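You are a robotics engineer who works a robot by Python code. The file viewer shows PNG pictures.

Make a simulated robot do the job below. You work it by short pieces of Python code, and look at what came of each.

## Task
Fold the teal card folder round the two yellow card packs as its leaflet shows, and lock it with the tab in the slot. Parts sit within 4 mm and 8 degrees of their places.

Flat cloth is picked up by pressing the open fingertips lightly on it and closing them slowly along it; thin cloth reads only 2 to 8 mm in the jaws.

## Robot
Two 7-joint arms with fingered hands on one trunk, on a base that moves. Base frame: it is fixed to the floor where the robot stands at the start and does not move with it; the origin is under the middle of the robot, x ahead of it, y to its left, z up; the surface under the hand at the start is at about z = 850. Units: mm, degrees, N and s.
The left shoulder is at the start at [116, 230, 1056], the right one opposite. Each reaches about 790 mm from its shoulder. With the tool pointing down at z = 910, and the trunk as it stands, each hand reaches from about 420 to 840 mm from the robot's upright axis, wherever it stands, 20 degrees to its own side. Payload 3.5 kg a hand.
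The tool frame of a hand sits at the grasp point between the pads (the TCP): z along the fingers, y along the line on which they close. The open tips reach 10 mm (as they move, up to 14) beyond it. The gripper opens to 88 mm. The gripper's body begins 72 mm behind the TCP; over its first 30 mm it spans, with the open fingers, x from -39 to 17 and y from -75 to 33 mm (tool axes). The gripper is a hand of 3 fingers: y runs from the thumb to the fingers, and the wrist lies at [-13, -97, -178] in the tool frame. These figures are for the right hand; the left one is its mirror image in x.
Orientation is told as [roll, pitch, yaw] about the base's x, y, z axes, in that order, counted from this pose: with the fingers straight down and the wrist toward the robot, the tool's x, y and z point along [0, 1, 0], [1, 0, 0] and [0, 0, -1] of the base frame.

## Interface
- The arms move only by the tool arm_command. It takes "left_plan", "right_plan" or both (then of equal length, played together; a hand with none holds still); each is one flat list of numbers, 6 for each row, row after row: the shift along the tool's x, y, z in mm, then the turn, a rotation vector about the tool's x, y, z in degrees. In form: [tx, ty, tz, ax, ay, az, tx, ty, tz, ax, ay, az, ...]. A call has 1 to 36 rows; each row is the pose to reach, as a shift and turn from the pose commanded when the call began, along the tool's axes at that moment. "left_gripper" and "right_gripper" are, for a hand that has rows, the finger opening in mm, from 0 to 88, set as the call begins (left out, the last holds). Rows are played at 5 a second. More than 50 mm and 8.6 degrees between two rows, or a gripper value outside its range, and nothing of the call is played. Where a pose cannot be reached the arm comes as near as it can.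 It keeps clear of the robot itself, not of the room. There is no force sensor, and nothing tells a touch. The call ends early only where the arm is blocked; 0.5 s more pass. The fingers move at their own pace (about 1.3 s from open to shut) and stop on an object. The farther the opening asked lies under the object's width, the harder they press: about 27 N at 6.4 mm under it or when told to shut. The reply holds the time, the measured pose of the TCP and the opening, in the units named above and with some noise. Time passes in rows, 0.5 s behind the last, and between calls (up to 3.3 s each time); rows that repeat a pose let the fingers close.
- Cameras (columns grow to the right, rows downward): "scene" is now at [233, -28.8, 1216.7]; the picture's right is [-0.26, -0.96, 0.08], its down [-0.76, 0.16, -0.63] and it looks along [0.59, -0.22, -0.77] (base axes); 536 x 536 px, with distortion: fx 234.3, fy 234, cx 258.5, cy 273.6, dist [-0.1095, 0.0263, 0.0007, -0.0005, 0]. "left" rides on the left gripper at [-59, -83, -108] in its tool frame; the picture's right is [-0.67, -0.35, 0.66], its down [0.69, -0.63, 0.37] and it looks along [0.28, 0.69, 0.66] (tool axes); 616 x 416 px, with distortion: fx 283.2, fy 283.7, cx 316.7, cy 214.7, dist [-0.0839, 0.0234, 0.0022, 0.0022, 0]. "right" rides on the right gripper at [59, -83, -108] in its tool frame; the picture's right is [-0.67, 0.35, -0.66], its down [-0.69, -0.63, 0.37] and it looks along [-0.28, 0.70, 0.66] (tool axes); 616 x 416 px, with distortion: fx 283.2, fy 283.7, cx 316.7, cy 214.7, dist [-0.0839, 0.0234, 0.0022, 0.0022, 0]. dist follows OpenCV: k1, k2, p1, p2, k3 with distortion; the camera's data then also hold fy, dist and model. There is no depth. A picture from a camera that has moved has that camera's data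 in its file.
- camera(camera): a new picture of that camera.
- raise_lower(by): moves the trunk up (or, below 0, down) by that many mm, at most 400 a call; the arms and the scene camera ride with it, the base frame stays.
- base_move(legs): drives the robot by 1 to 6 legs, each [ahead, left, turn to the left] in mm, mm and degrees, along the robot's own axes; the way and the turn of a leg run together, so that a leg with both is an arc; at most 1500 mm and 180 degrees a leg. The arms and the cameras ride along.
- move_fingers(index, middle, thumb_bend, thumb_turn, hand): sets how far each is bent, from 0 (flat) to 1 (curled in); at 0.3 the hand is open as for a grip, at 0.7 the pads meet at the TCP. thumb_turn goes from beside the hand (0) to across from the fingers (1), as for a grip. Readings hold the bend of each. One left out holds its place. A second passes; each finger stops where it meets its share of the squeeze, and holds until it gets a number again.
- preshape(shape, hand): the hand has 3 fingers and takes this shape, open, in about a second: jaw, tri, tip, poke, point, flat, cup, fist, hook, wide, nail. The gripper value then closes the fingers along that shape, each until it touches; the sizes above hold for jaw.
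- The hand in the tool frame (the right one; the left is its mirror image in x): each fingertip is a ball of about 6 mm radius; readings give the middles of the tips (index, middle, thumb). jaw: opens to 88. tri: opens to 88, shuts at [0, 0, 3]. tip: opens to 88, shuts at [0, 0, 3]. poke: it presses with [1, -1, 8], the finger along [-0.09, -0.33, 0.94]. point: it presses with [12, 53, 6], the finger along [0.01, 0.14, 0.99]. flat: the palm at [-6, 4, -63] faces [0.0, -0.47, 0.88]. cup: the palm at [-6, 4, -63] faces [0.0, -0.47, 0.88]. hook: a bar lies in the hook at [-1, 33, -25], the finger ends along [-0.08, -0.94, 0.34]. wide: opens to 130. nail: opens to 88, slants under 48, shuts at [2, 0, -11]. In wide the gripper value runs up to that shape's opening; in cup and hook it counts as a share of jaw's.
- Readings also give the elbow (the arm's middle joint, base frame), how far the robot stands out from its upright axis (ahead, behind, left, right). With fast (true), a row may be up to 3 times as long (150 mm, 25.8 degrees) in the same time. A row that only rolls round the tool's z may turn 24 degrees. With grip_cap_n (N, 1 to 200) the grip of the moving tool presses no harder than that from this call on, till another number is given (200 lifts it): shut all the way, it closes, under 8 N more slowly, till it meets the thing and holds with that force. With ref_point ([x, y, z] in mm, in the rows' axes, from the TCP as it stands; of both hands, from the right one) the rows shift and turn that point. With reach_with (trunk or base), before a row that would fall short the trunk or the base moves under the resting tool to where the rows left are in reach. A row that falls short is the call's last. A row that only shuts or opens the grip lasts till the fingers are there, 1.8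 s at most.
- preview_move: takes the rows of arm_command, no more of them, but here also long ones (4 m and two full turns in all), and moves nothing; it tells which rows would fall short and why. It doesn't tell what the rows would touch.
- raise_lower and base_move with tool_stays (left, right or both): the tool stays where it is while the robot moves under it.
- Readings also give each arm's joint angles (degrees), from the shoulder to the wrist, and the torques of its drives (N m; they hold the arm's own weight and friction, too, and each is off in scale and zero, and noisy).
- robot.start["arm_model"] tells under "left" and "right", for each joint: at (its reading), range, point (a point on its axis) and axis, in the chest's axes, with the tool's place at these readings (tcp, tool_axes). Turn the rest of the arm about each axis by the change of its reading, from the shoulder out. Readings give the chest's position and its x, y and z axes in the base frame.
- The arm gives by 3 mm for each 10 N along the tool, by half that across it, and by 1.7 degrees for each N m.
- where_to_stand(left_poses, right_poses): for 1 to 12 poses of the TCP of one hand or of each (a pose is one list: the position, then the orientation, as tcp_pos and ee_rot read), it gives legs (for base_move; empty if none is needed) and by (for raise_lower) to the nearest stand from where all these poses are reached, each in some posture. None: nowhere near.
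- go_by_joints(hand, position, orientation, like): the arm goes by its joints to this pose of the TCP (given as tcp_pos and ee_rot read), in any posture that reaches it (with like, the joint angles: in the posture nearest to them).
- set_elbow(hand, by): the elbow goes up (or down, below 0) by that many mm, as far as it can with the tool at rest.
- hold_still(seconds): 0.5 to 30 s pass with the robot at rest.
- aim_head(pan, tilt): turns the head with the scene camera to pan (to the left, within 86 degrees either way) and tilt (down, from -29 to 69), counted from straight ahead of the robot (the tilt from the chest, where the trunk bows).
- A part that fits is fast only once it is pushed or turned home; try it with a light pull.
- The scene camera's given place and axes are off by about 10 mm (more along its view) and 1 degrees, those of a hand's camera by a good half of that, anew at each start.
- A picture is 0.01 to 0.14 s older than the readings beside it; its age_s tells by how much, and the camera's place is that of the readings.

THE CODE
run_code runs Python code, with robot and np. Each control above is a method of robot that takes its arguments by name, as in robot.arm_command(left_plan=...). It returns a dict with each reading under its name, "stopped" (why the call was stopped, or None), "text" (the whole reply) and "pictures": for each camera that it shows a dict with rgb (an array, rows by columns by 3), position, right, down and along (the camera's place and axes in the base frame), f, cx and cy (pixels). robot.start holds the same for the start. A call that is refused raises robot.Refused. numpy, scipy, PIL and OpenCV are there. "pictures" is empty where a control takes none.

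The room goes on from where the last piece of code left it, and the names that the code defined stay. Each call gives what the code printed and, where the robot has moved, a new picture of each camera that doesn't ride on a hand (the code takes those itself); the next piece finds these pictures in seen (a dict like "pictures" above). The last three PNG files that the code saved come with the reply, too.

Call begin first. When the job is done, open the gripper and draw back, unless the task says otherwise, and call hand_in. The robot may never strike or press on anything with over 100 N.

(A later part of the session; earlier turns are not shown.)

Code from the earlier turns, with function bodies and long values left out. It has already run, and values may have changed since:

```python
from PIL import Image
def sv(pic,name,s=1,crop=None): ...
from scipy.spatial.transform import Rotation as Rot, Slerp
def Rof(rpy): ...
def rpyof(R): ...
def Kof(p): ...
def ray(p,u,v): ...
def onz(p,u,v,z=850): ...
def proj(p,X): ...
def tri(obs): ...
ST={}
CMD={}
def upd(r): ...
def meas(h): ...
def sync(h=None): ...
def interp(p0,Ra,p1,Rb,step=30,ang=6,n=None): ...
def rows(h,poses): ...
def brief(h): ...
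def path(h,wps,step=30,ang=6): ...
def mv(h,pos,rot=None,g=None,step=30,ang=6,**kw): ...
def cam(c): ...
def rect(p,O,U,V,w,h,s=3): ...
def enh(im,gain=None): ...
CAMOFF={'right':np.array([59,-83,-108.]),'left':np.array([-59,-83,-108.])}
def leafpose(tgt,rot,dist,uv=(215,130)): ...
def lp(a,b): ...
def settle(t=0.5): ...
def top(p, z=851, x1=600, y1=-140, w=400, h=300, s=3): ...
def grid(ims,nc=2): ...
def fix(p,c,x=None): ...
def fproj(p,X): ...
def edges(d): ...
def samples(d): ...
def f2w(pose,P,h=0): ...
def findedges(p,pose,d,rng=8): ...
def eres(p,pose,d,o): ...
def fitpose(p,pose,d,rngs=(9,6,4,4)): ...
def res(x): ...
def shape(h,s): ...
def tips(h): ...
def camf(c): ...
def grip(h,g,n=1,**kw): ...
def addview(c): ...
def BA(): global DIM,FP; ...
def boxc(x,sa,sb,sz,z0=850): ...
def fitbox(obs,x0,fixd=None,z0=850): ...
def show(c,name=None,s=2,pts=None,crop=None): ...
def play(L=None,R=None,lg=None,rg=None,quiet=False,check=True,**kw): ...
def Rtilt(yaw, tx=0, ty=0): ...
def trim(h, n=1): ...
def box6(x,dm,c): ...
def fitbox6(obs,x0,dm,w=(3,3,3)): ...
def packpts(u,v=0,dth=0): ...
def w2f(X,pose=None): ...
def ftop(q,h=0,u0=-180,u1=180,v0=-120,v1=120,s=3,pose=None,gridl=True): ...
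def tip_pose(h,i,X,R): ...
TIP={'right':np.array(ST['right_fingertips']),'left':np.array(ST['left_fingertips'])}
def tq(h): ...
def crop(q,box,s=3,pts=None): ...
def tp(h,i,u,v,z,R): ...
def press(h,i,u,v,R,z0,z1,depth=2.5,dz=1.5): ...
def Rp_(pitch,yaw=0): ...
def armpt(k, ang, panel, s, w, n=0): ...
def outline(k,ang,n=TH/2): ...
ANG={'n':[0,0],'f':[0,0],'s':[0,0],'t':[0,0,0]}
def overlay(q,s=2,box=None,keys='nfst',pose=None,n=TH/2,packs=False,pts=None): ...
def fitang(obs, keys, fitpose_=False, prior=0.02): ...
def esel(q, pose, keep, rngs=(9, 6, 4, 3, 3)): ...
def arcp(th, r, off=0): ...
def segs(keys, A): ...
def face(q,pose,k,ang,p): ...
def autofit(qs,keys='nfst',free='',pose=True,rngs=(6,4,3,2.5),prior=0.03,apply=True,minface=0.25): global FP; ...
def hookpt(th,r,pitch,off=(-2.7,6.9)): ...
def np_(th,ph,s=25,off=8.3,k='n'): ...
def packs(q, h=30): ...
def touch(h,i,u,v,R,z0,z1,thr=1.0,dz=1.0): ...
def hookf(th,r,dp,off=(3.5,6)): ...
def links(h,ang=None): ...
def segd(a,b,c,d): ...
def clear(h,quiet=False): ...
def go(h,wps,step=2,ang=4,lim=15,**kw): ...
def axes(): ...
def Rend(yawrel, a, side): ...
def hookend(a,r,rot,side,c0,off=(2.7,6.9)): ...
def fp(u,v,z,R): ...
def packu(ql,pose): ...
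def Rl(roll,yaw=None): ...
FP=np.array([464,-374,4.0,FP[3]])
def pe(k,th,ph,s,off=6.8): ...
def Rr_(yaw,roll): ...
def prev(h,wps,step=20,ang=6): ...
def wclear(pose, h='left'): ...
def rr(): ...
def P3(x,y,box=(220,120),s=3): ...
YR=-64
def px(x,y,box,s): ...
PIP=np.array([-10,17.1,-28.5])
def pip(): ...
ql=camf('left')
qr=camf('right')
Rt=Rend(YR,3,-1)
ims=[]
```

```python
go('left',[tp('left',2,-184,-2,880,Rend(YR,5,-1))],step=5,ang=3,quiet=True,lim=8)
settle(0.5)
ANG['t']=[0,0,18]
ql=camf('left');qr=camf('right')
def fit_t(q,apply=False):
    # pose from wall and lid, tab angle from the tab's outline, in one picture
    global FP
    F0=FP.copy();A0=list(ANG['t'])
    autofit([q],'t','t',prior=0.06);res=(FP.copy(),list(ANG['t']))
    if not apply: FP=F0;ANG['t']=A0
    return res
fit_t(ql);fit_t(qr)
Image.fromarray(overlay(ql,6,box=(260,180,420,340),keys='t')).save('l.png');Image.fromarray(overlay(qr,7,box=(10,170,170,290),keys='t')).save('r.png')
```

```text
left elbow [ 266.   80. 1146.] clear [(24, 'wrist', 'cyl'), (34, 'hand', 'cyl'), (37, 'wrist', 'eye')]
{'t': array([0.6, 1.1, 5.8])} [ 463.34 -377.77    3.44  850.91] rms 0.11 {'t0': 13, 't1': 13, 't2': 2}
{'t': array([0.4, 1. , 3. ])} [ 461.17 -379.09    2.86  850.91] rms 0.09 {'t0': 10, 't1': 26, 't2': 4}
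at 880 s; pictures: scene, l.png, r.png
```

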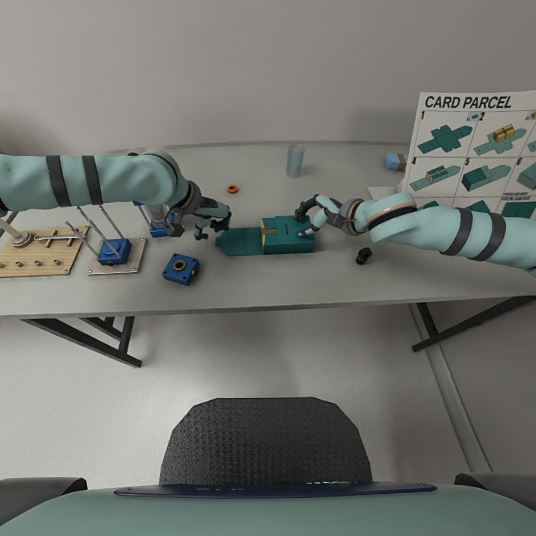

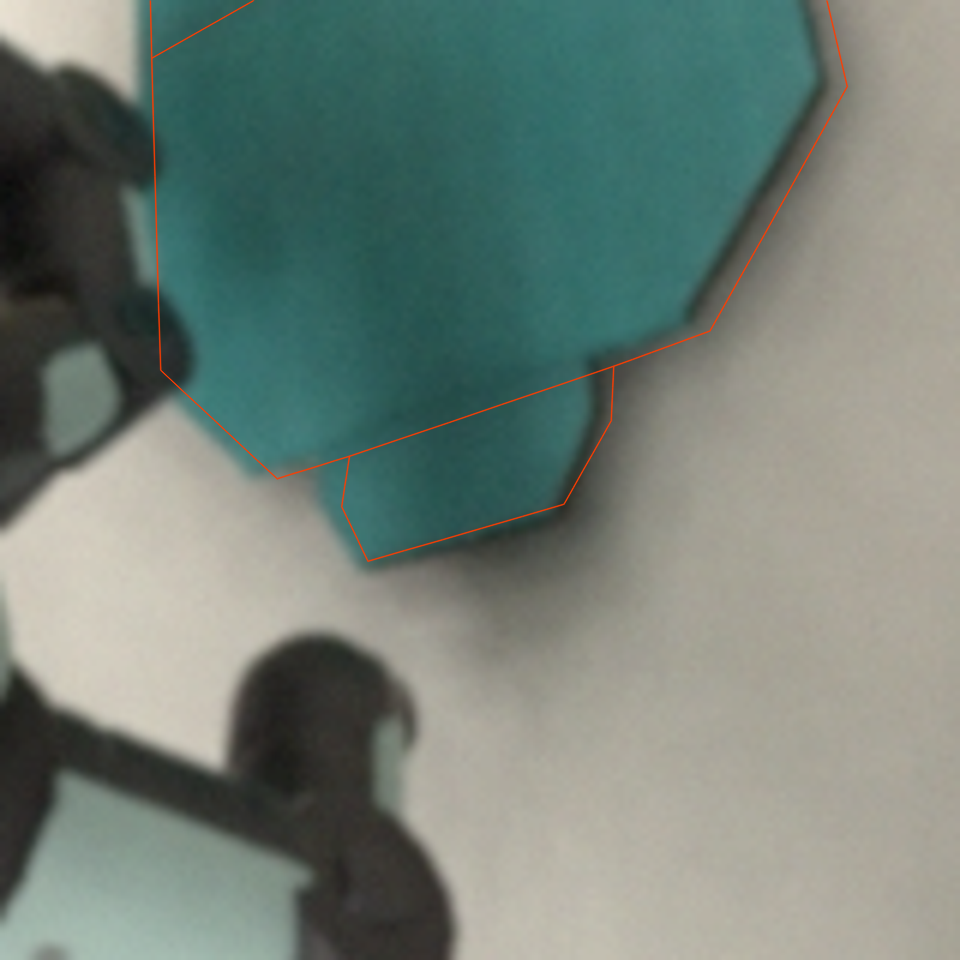

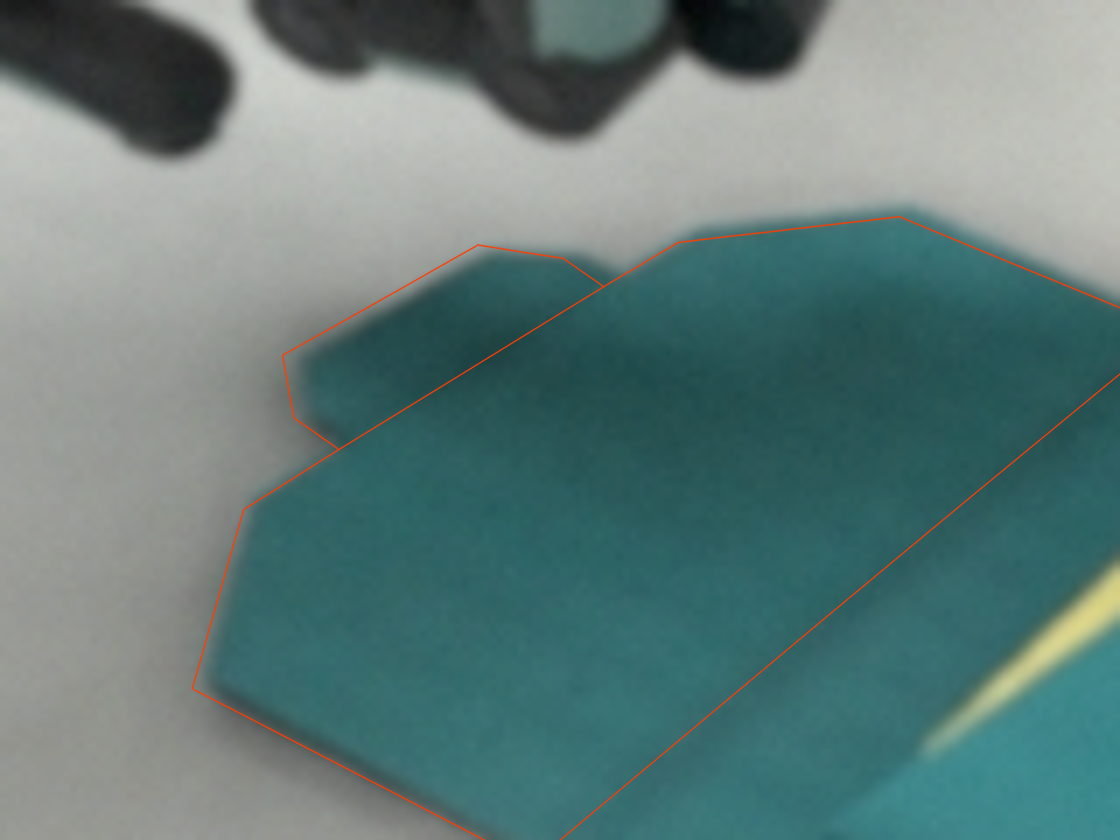

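```python
FP[:3]=[462.6,-377.9,3.3]
YR=-70
def strip(ims): Image.fromarray(grid(ims[0::2]+ims[1::2],len(ims)//2)).save('g.png')
def snap(ims,lb=(270,210,390,330),rb=(20,170,140,290),s=3):
    ims.append(crop(camf('left'),lb,s));ims.append(crop(camf('right'),rb,s))
def th(u,z,rot,v=-1.5,step=1.2,ang=1.5):
    go('left',[tp('left',2,u,v,FP[3]+z,Rend(YR,rot,-1))],step=step,ang=ang,quiet=True,lim=8)
    print((u,z,rot),w2f(tips('left')[2])[0].round(1),ST['left_fingertips'][2],tq('left'))
_clear=clear
def clear(h,quiet=False):
    import io,contextlib
    if not quiet: return _clear(h)
    with contextlib.redirect_stdout(io.StringIO()): c=_clear(h,True)
    if c<15: print('clear',h,c)
    return c
th(-179,14,14,step=4,ang=3)
th(-179,6.3,14)
ims=[]
th(-172.5,6.5,14);th(-168.8,7,14);snap(ims)
th(-167.8,10.5,11);snap(ims)
th(-166,12.5,8);snap(ims)
th(-163.8,14,5);snap(ims)
strip(ims)
```

```text
(-179, 14, 14) [-179.4   -1.2   11.8] [0.4, -29.3, -11.2] [ 9.76  4.79  6.11 -0.21]
(-179, 6.3, 14) [-178.7   -1.7    7. ] [0.4, -29.3, -11.2] [ 7.96  4.14  4.41 -0.83]
(-172.5, 6.5, 14) [-172.2   -0.8    5.7] [0.4, -29.3, -11.2] [ 9.15  3.3   5.5  -0.21]
(-168.8, 7, 14) [-170.9   -1.1    5.4] [0.4, -29.3, -11.2] [ 8.8   2.92  5.56 -0.07]
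(-167.8, 10.5, 11) [-169.4   -0.6    9.2] [1.2, -29.1, -11.1] [10.22  3.79  6.58  0.46]
(-166, 12.5, 8) [-167.6   -2.    12. ] [0.3, -30.3, -11.4] [9.88 2.55 7.86 0.54]
(-163.8, 14, 5) [-169.3   -2.5   12. ] [-0.6, -31.5, -10.5] [9.97 2.92 7.36 1.18]
at 890 s; pictures: scene, g.png
```

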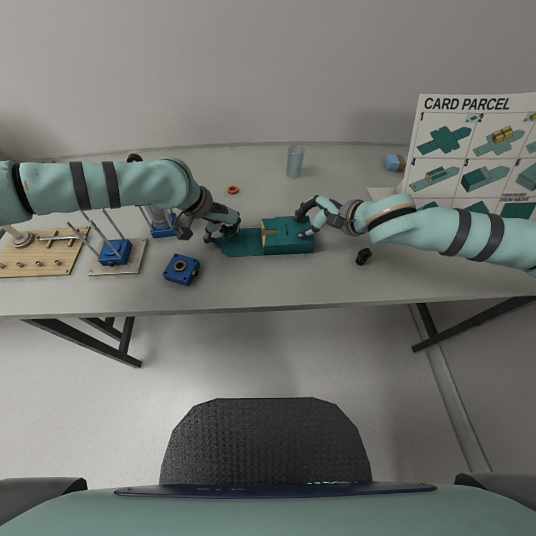

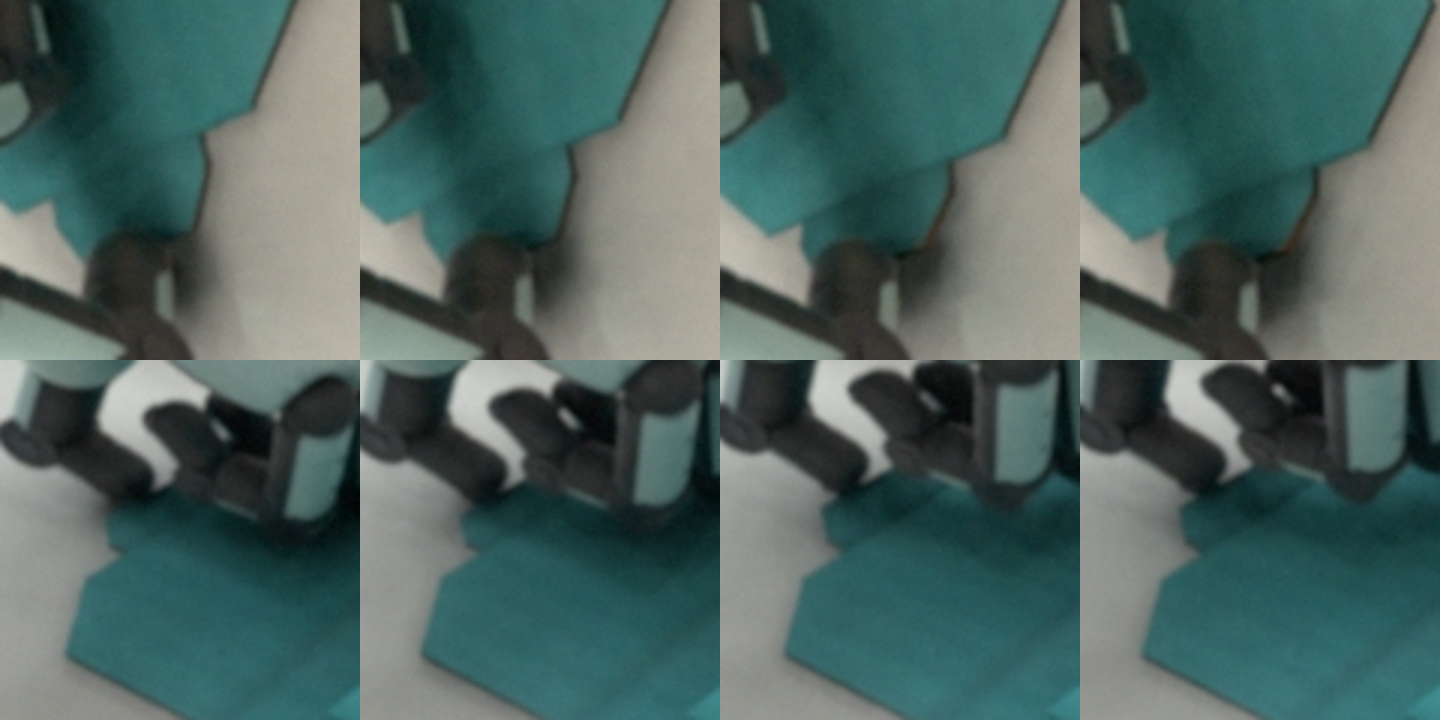

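```python
ims=[]
th(-162.3,15.5,3.5);snap(ims)
th(-160.5,16.6,2);snap(ims)
th(-158.5,17.3,1);snap(ims)
strip(ims)
```

```text
(-162.3, 15.5, 3.5) [-169.1   -0.8   13. ] [1.7, -31.1, -11.0] [9.68 2.56 7.66 1.66]
(-160.5, 16.6, 2) [-166.1   -1.    16. ] [1.7, -31.1, -11.0] [8.82 1.42 6.37 1.44]
(-158.5, 17.3, 1) [-161.2   -1.1   18.2] [0.9, -30.0, -10.9] [8.05 1.6  4.9  1.52]
at 892 s; pictures: scene, g.png
```

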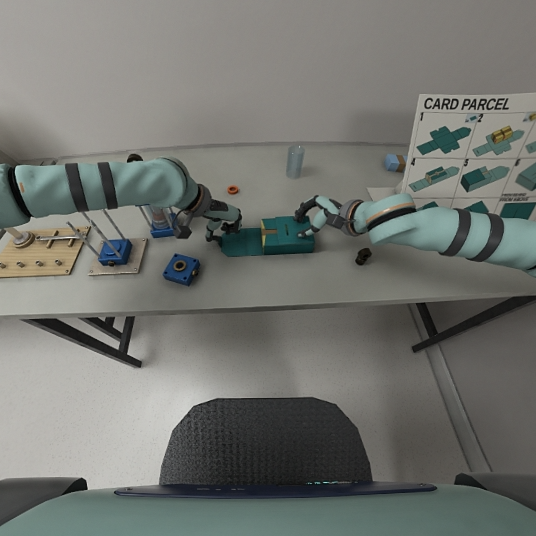

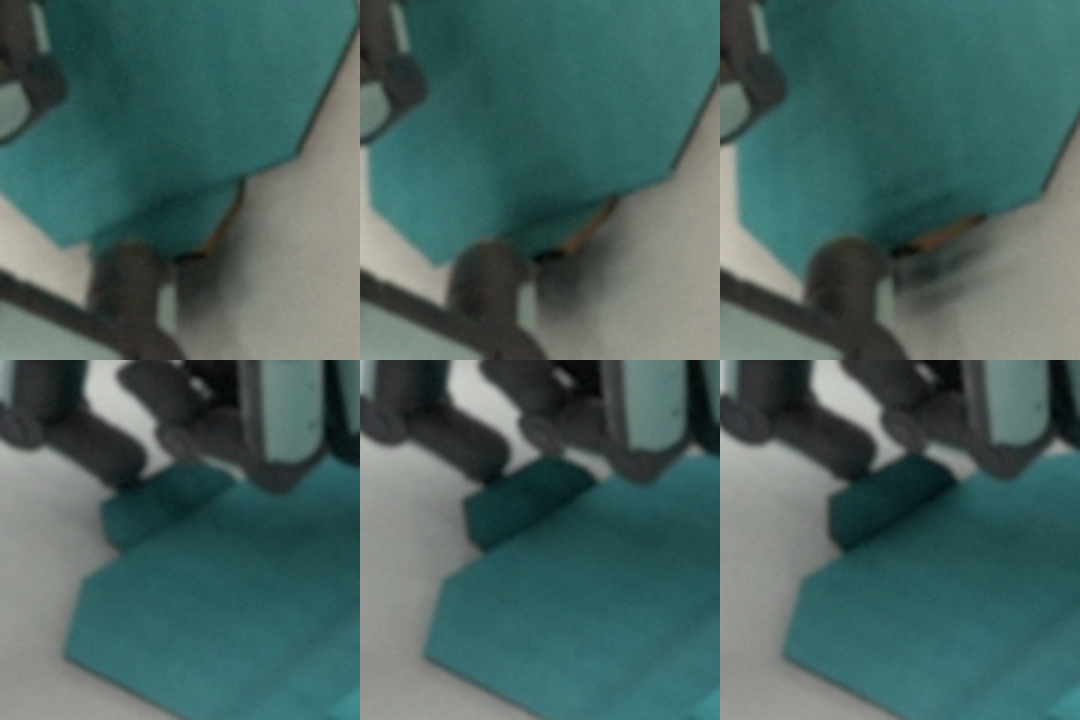

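```python
ims=[]
th(-155.5,17.3,1);snap(ims)
th(-152.5,16.8,1);snap(ims)
strip(ims)
ANG['t']=[0,0,100]
qr=camf('right');Image.fromarray(overlay(qr,7,box=(10,170,170,290),keys='t')).save('r.png')
```

```text
(-155.5, 17.3, 1) [-153.6   -2.    20.1] [-0.1, -27.5, -12.0] [7.31 2.66 3.2  0.23]
(-152.5, 16.8, 1) [-151.    -0.7   15.7] [0.4, -29.1, -10.9] [9.45 3.61 6.91 0.1 ]
at 895 s; pictures: scene, g.png, r.png
```

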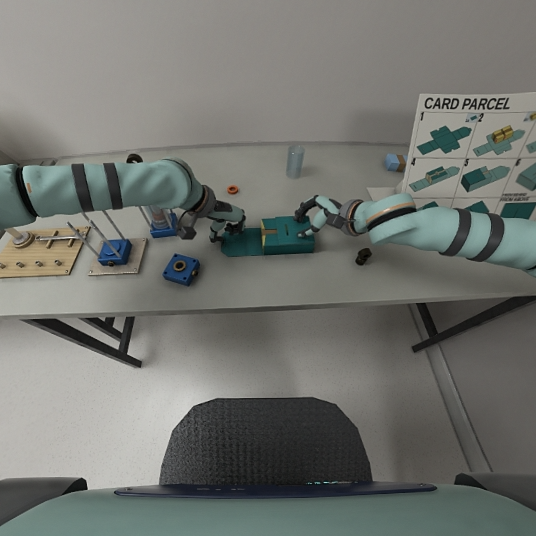

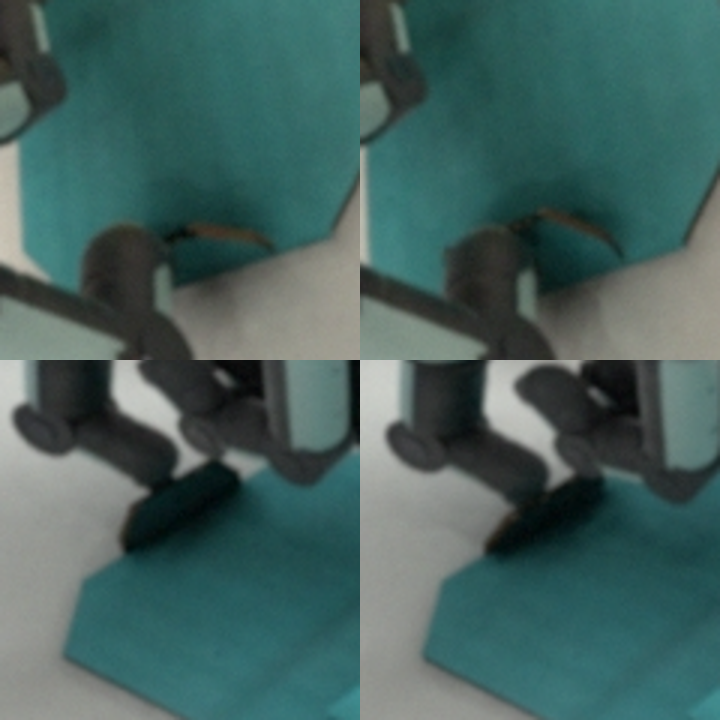

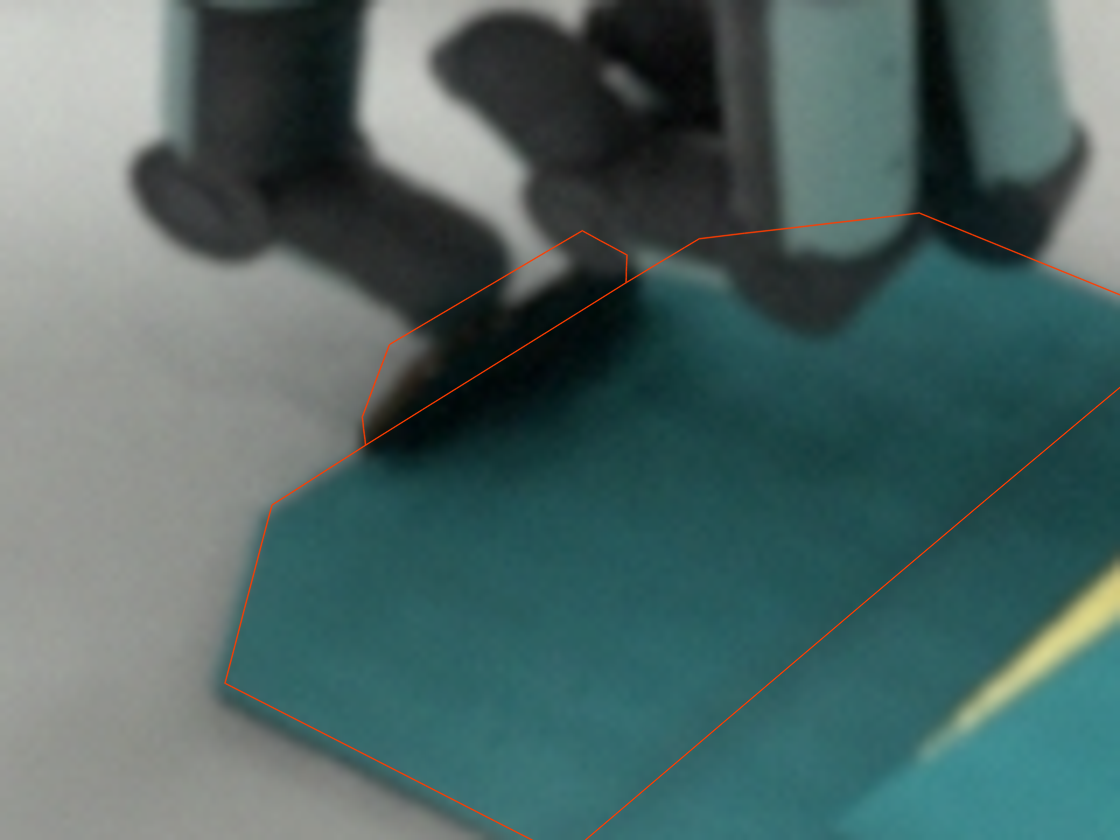

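```python
th(-156,21,1,step=1.5);th(-166,25,3,step=3);th(-180,30,5,step=5)
settle(1)
ANG['t']=[0,1,100]
ql=camf('left');qr=camf('right')
Image.fromarray(overlay(ql,6,box=(260,180,420,340),keys='t')).save('l.png');Image.fromarray(overlay(qr,7,box=(10,170,170,290),keys='t')).save('r.png')
print(outline('t',[0,0,0],0)[-1] if len(outline('t',[0,0,0],0))<8 else outline('t',[0,0,0],0))
```

```text
(-156, 21, 1) [-155.    -1.6   17.1] [0.4, -29.1, -10.9] [9.8  4.46 6.74 0.13]
(-166, 25, 3) [-163.8   -1.9   21.7] [0.4, -29.1, -10.9] [ 9.14  5.28  6.66 -0.29]
(-180, 30, 5) [-180.3   -0.2   27. ] [0.4, -29.1, -10.9] [ 9.71  4.25  6.45 -0.13]
[array([-153.7,  -15.5,   -0.9]), array([-153.7,   15.5,   -0.9])]
at 899 s; pictures: scene, l.png, r.png
```

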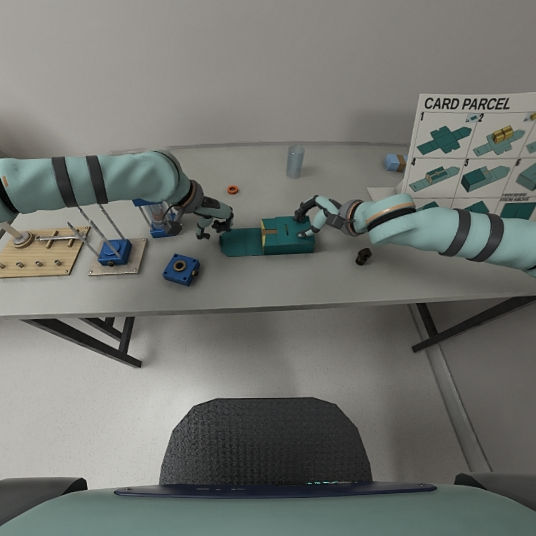

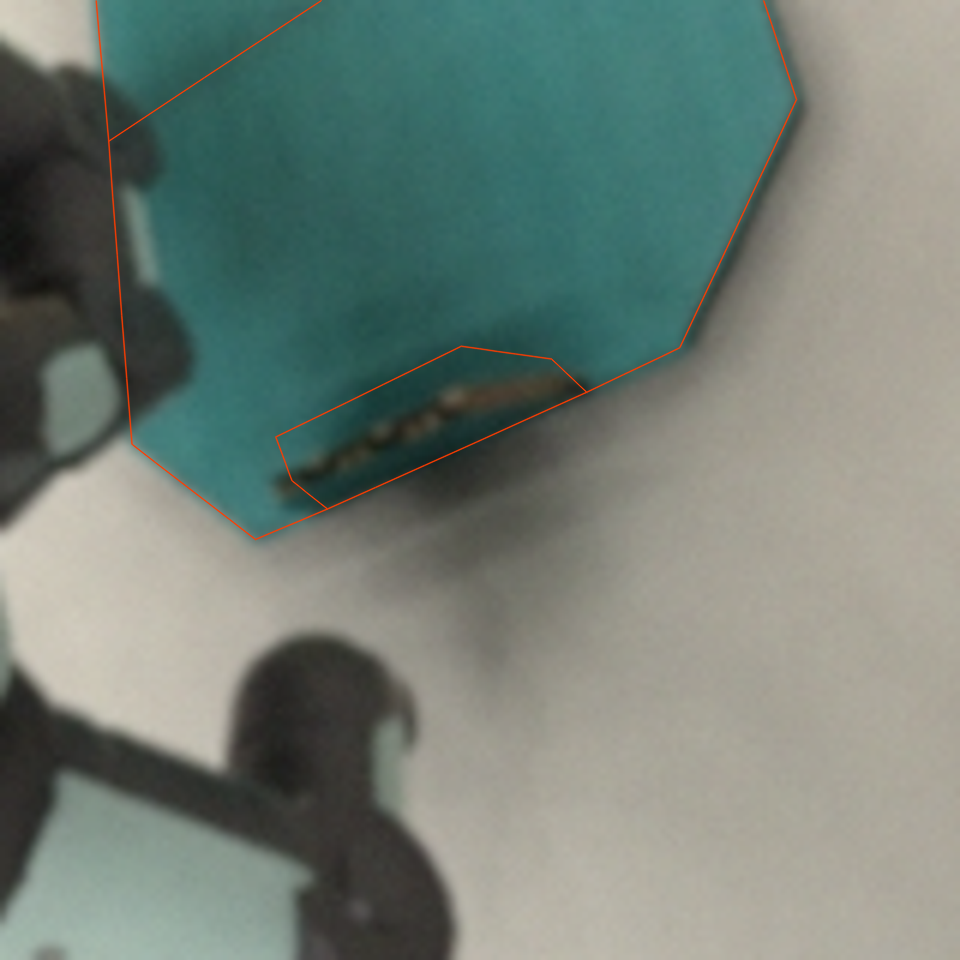

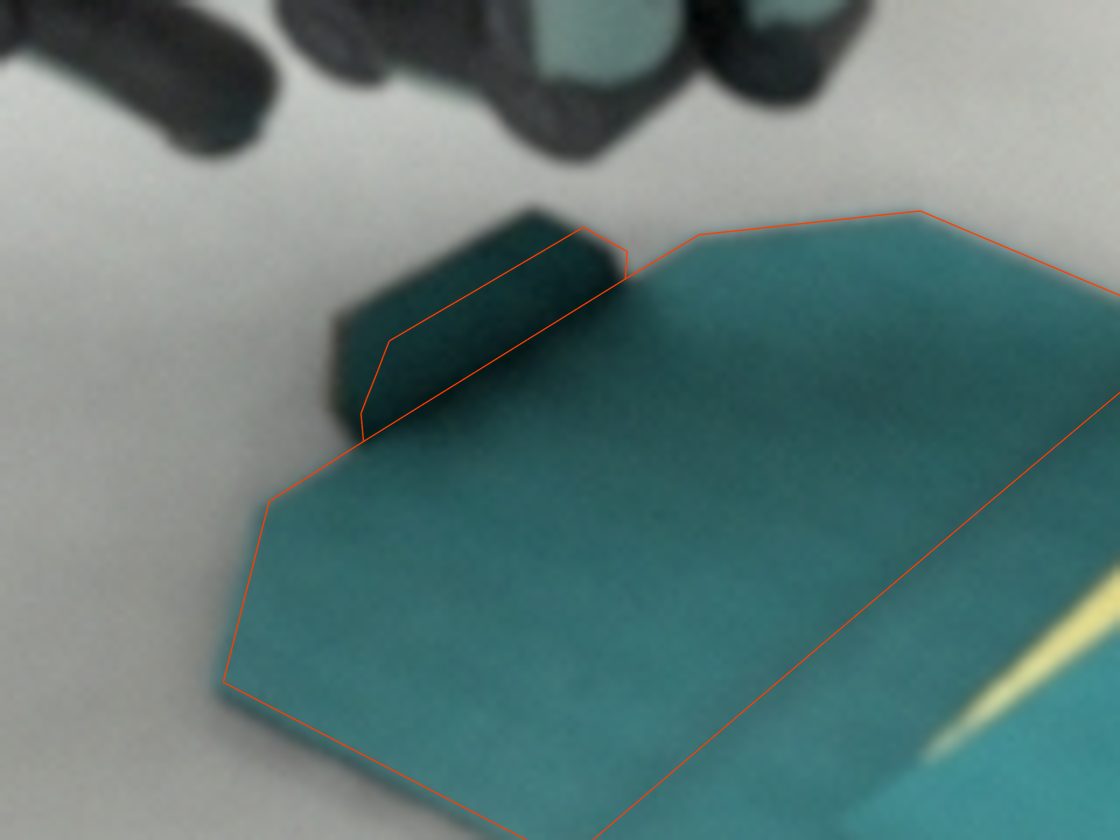

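```python
O=outline('t',[0,0,0],0);print([np.round(l,1).tolist() for l in O if len(l)>2])
def tabang(q,box,s,obs,base=None):
    out=[]
    for a in np.arange(50,130,.5):
        e=0
        for (ss,w,n),uv in obs:
            A=list(ANG['t']);A[2]=a
            e+=np.sum((fproj(q,f2w(FP,armpt('t',A,2,ss,w,n)))[0]-np.array(px(*uv,box,s)))**2)
        out.append((e,a))
    e,a=min(out);return a,round((e/len(obs))**.5,2)
wt=abs([p for l in O for p in l if p[0]<-166][0][1]);print(wt)
print(tabang(ql,(260,180),6,[((13,-wt,0),(452,398))]),tabang(qr,(10,170),7,[((13,-wt,0),(340,320)),((13,wt,0),(535,208))]))
```

```text
[[[-58.1, -41.9, -0.9], [-96.1, -41.9, -0.9], [-136.7, -41.9, -0.9], [-153.5, -25.3, -0.9], [-153.7, -15.5, -0.9], [-159.7, -15.5, -0.9], [-166.7, -11.0, -0.9], [-166.7, 11.0, -0.9], [-159.7, 15.5, -0.9], [-153.7, 15.5, -0.9], [-153.5, 25.3, -0.9], [-136.7, 41.9, -0.9], [-96.1, 41.9, -0.9], [-58.1, 41.9, -0.9]]]
11.0
(np.float64(83.0), np.float64(2.73)) (np.float64(74.0), np.float64(0.27))
at 899 s; pictures: none, as the robot has not moved
```

```python
ANG['t']=[0,1,77]
th(-170,15.5,3,step=4);th(-163.5,15.3,3,step=2);th(-157.5,15.5,3);th(-153.3,14.3,3)
settle(1.5)
ANG['t']=[0,0,120]
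qr=camf('right');ql=camf('left');A=[overlay(qr,5,box=(10,180,130,280),keys='t'),overlay(ql,5,box=(280,220,400,320),keys='t')]
th(-157,19.5,3,step=1.5);th(-166,24,3,step=3);th(-180,30,5,step=5)
settle(1)
ANG['t']=[0,1,90]
qr=camf('right');ql=camf('left');A+=[overlay(qr,5,box=(10,180,130,280),keys='t'),overlay(ql,5,box=(280,220,400,320),keys='t')]
Image.fromarray(grid(A,2)).save('g.png')
```

```text
(-170, 15.5, 3) [-170.8   -1.8   15.3] [0.4, -29.1, -10.9] [9.5  5.2  6.42 0.39]
(-163.5, 15.3, 3) [-163.8   -2.4   12.3] [0.4, -29.1, -10.9] [ 9.31  4.05  6.62 -0.17]
(-157.5, 15.5, 3) [-157.8   -2.9   13.9] [0.4, -29.1, -10.9] [9.93 3.92 6.71 0.12]
(-153.3, 14.3, 3) [-153.7   -2.3   11.9] [0.4, -29.1, -10.9] [9.5  2.96 6.2  0.81]
(-157, 19.5, 3) [-157.5   -1.2   16.4] [0.4, -29.1, -10.9] [ 9.46  4.85  6.83 -0.3 ]
(-166, 24, 3) [-167.3   -3.1   23. ] [0.4, -29.1, -10.9] [ 9.92  4.69  6.55 -0.02]
(-180, 30, 5) [-180.1   -1.2   28. ] [0.4, -29.1, -10.9] [ 9.37  4.9   6.39 -0.1 ]
at 911 s; pictures: scene, g.png
```

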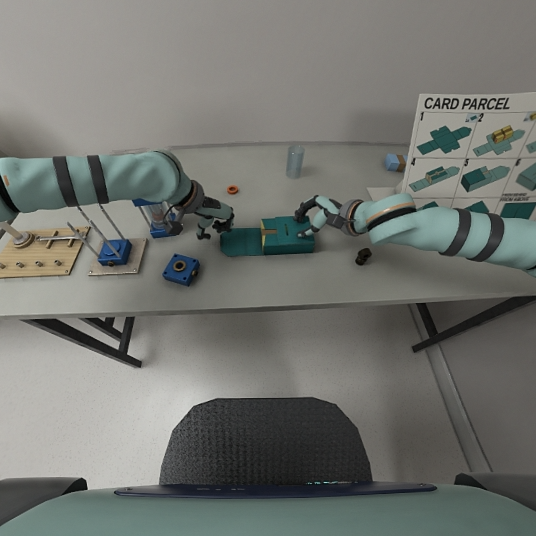

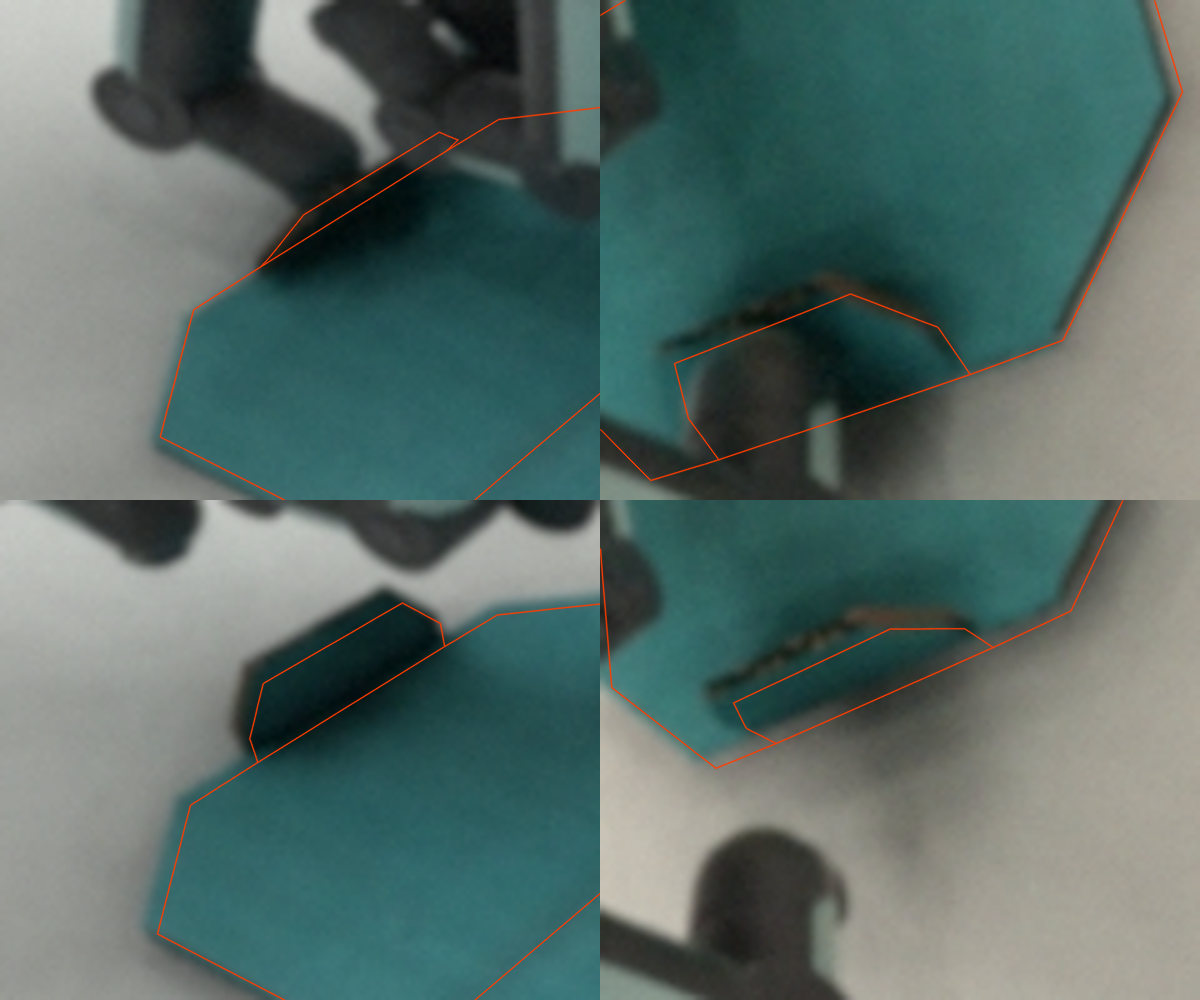

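```python
Rv=Rend(YR,5,-1)
p,R=tp('left',2,-130,10,FP[3]+45,Rv);print(w2f(p+R@CAMOFF['left']))
cu=w2f(p+R@CAMOFF['left'])[0][0]
th(-130+(-153.7-cu),45,5,v=10,step=8);settle(1)
def camavg(c,n=3):
    qs=[camf(c) for _ in range(n)];q=dict(qs[0]);q['rgb']=np.mean([x['rgb'] for x in qs],0).round().astype(np.uint8)
    for k in ('position',): q[k]=np.mean([x[k] for x in qs],0)
    return q
ql=camavg('left');print(w2f(ql['position']))
c=fproj(ql,f2w(FP,[[-153.7,0]]))[0];print(c)
box=(int(c[0])-55,int(c[1])-45,int(c[0])+55,int(c[1])+45)
ANG['t']=[0,1.5,90]
Image.fromarray(np.vstack([overlay(ql,8,box=box,keys=''),overlay(ql,8,box=box,keys='t',n=0)])).save('l.png')
```

```text
[[-152.51  -64.59  142.93]]
(np.float64(-131.19287124146982), 45, 5) [-131.3   11.4   43.5] [0.4, -29.1, -10.9] [10.12  4.84  6.56  0.12]
[[-162.24  -70.18  140.42]]
[391.36 342.35]
at 914 s; pictures: scene, l.png
```

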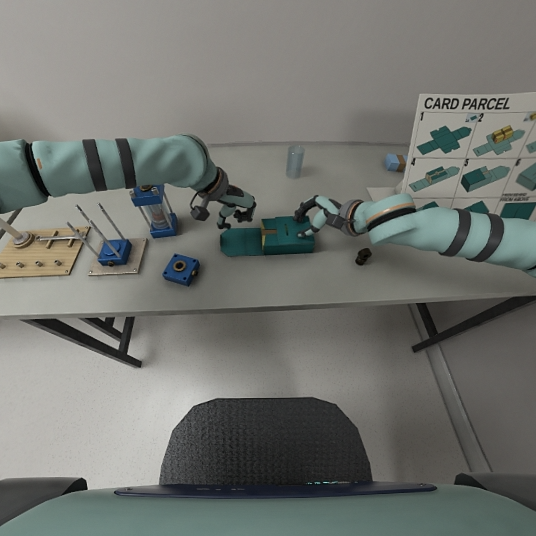

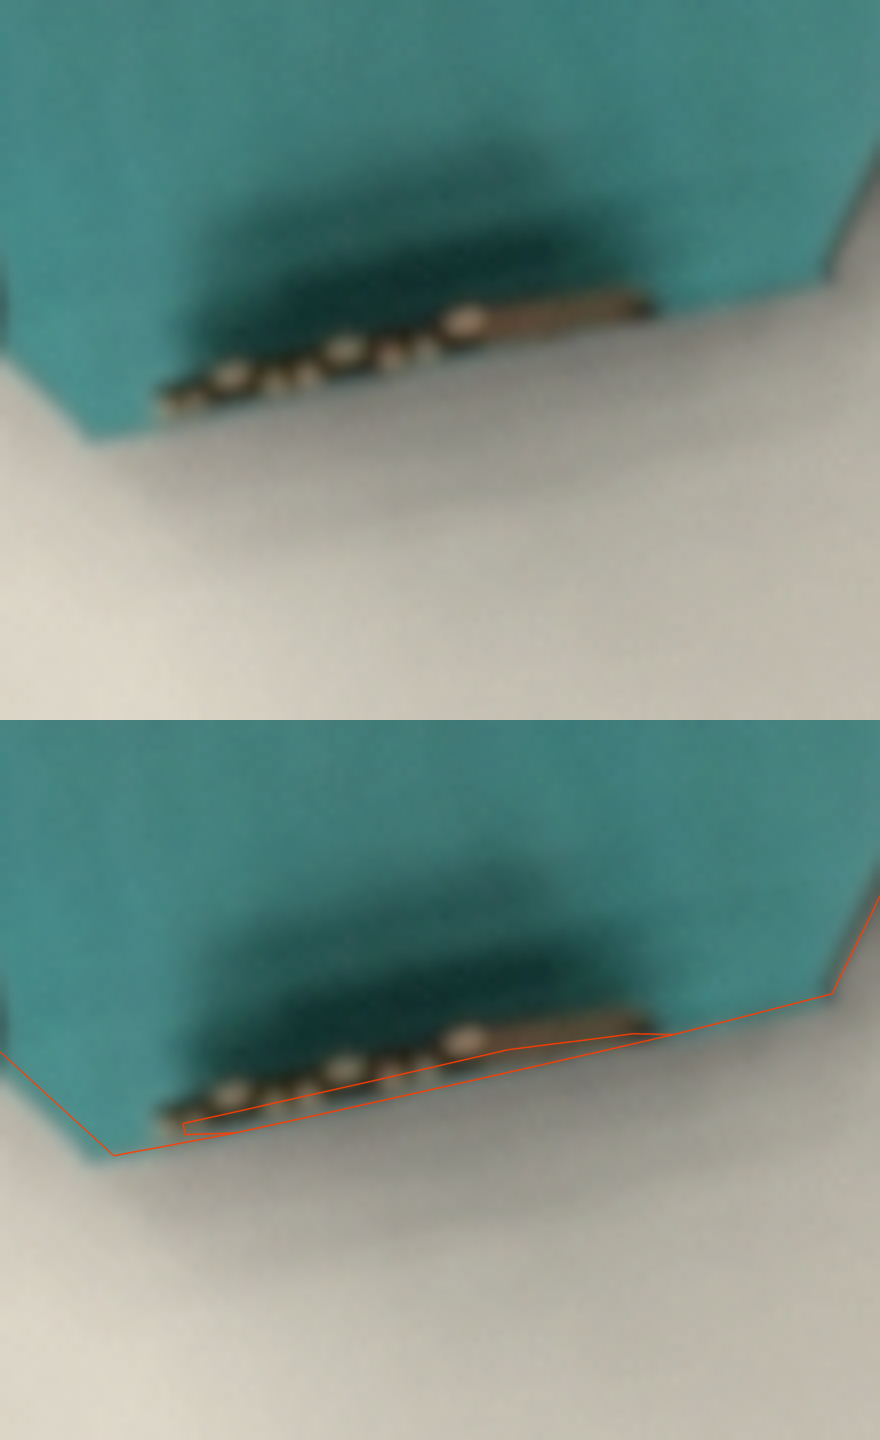

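```python
ANG['t']=[0,1.5,93]
YR=-72
Rp=Rend(YR,2,-1)
go('left',[fp(-153.5,0,FP[3]+62,Rp)],step=10,quiet=True)
shape('left','tip');play(L=[CMD['left']]*6,lg=26,quiet=True,grip_cap_n=5)
TIP['left']=np.array(ST['left_fingertips']);print(TIP['left'],ST['left_bend'])
go('left',[fp(-153.5,0,FP[3]+28,Rp)],step=8,quiet=True);trim('left')
go('left',[fp(-153.5,0,FP[3]+13.5,Rp)],step=3,quiet=True)
print(w2f(tips('left')).round(1).tolist(),tq('left'));clear('left')
ql=camf('left');qr=camf('right')
Image.fromarray(np.hstack([overlay(qr,5,box=(10,160,170,300),keys='t',pts=tips('left')),overlay(ql,5,box=(250,180,390,320),keys='t',pts=tips('left'))])).save('g.png')
```

```text
left tip [[-1.0, 44.3, 3.4], [6.6, -3.6, -40.3], [-0.4, -48.7, 1.9]] [0.34, 0.93, 0.31, 0.97] 81.8
[[  0.3  17.5   3. ]
 [  6.6  -3.6 -40.3]
 [ -0.4 -20.4   2.4]] [0.58, 0.93, 0.57, 1.0]
trim left: pos [ 455.4 -224.7  878.7] rot [  0.4   1.9 -68.6] err [ 1.64 -0.05 -0.21] ang 0.2 gap 27.1
[[-135.9, 6.8, 10.9], [-156.4, 6.3, 54.9], [-171.6, -5.7, 12.8]] [9.37 4.48 6.69 0.27]
left elbow [ 263.   85. 1129.] clear [(21, 'wrist', 'cyl'), (30, 'wrist', 'eye'), (31, 'hand', 'cyl')]
at 923 s; pictures: scene, g.png
```

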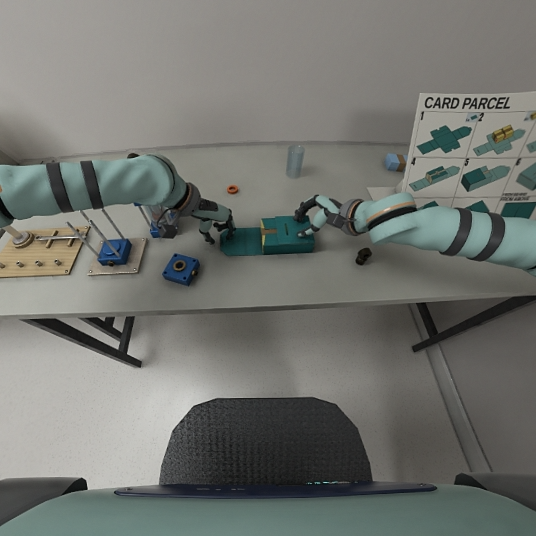

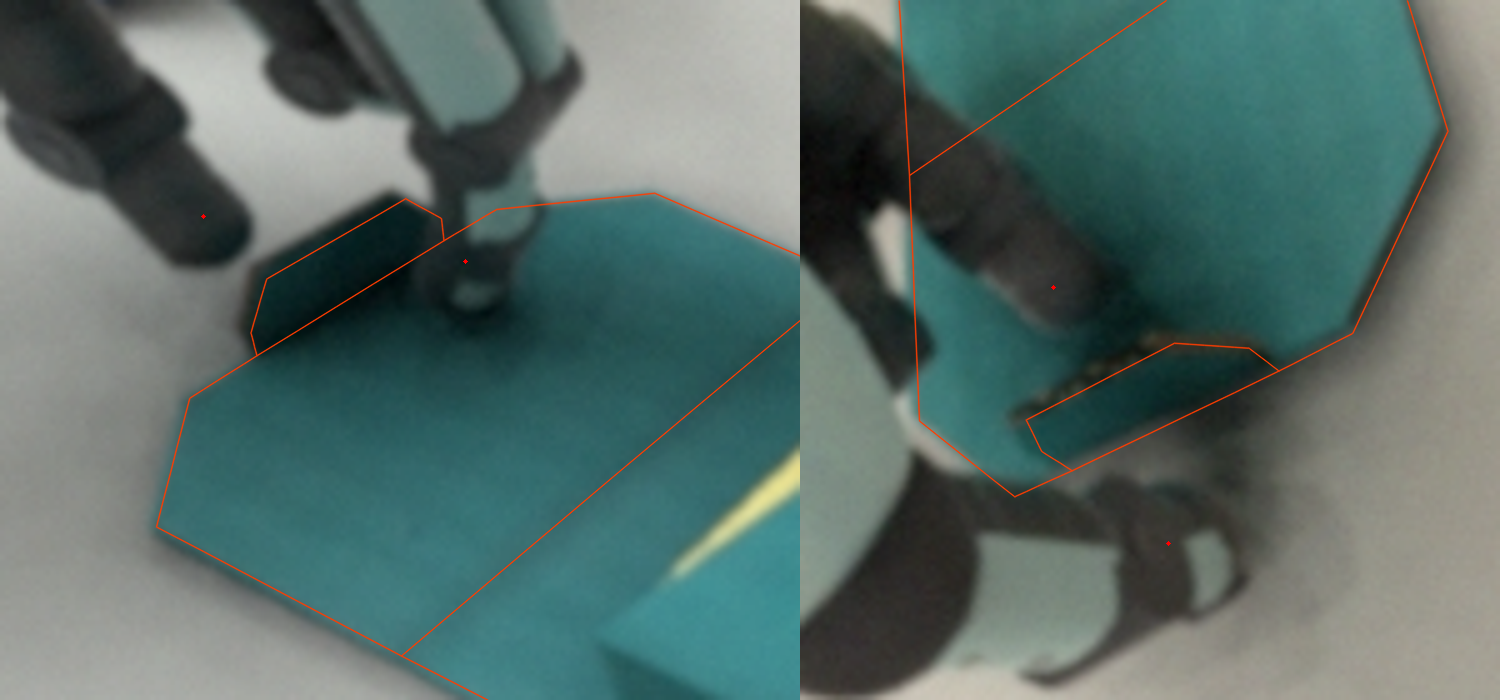

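```python
go('left',[fp(-152.3,0,FP[3]+11.3,Rp)],step=1.5,quiet=True)
play(L=[CMD['left']]*3,lg=10,quiet=True,grip_cap_n=5);print(w2f(tips('left')).round(1).tolist(),ST['left_finger_gap'],tq('left'))
play(L=[CMD['left']]*5,lg=0,quiet=True);print(w2f(tips('left')).round(1).tolist(),ST['left_finger_gap'],tq('left'))
ims=[]
def snap2(ims): ims.append(crop(camf('left'),(250,170,400,320),3));ims.append(crop(camf('right'),(20,110,200,290),2.5))
snap2(ims)
p0,Q0=CMD['left'];U,V=axes();C=f2w(FP,[[-96.1+1,0]],-0.8)[0]
def arcp(b,lag=0,dr=0):
    Q=Rot.from_rotvec(V*np.radians(b)).as_matrix();Q2=Rot.from_rotvec(V*np.radians(b-lag)).as_matrix()
    c0=p0+Q0@[0,0,3];d=c0-C;d=d*(1-dr/np.linalg.norm(d));Rn=Q2@Q0
    return (C+Q@d-Rn@[0,0,3],Rn)
print(w2f(arcp(25)[0]))
go('left',[arcp(b,b/7,1) for b in (6,12,18,25)],step=2.5,ang=2.5,quiet=True,lim=8)
print(w2f(tips('left')).round(1).tolist(),ST['left_finger_gap'],tq('left'));snap2(ims);strip(ims)
```

```text
[[-142.9, 3.4, 8.7], [-156.7, 6.6, 52.4], [-162.9, -2.4, 10.4]] 11.3 [ 9.41  4.82  6.53 -0.01]
[[-147.3, 2.0, 8.9], [-155.7, 7.3, 57.1], [-158.4, -0.6, 10.2]] 1.2 [9.48 4.67 6.66 0.52]
[[-141.83   -0.     34.34]]
[[-137.1, -0.2, 31.1], [-125.4, 6.5, 81.1], [-147.2, -1.2, 35.8]] 1.5 [10.02  2.75  6.27 -0.71]
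at 930 s; pictures: scene, g.png
```

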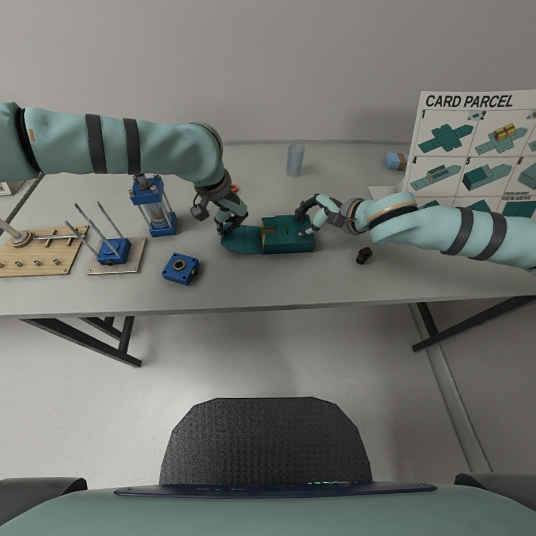

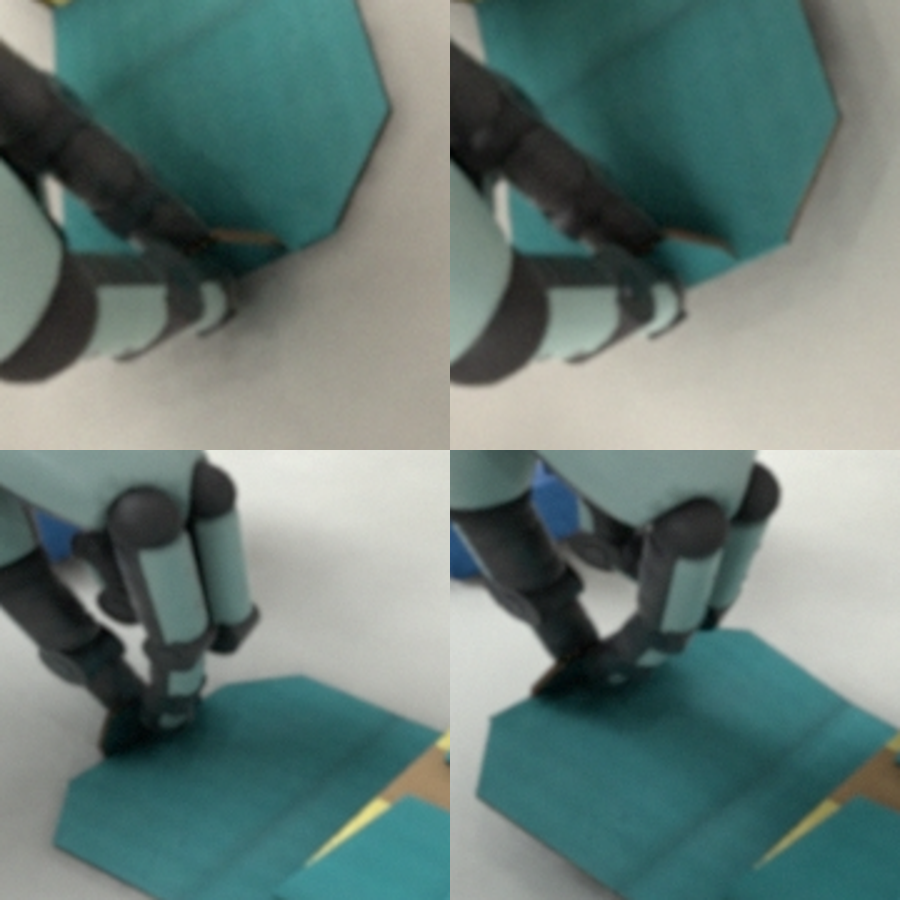

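```python
ims=[]
go('left',[arcp(b,b/7,0) for b in (31,37,43)],step=2.5,ang=2.5,quiet=True,lim=8)
print(w2f(tips('left')).round(1).tolist(),ST['left_finger_gap'],tq('left'));snap2(ims)
go('left',[arcp(b,b/7,0) for b in (50,57)],step=2.5,ang=2.5,quiet=True,lim=8)
print(w2f(tips('left')).round(1).tolist(),ST['left_finger_gap'],tq('left'));snap2(ims);strip(ims)
ANG['t']=[2,55,95]
qr=camf('right');Image.fromarray(overlay(qr,3,box=(0,60,380,416),keys='t')).save('r.png');print(ST['left_joint angles'])
```

```text
[[-126.8, 2.0, 40.5], [-102.0, 6.9, 86.4], [-137.1, -1.2, 48.3]] 0.3 [10.46  2.85  6.42 -1.66]
[[-114.6, 0.8, 47.9], [-80.8, 5.8, 87.5], [-121.9, -1.2, 57.6]] 0.0 [10.53  3.95  5.29 -2.45]
[118.8, 26.9, -106.8, 78.9, 127.9, -90.7, 24.3]
at 934 s; pictures: scene, g.png, r.png
```

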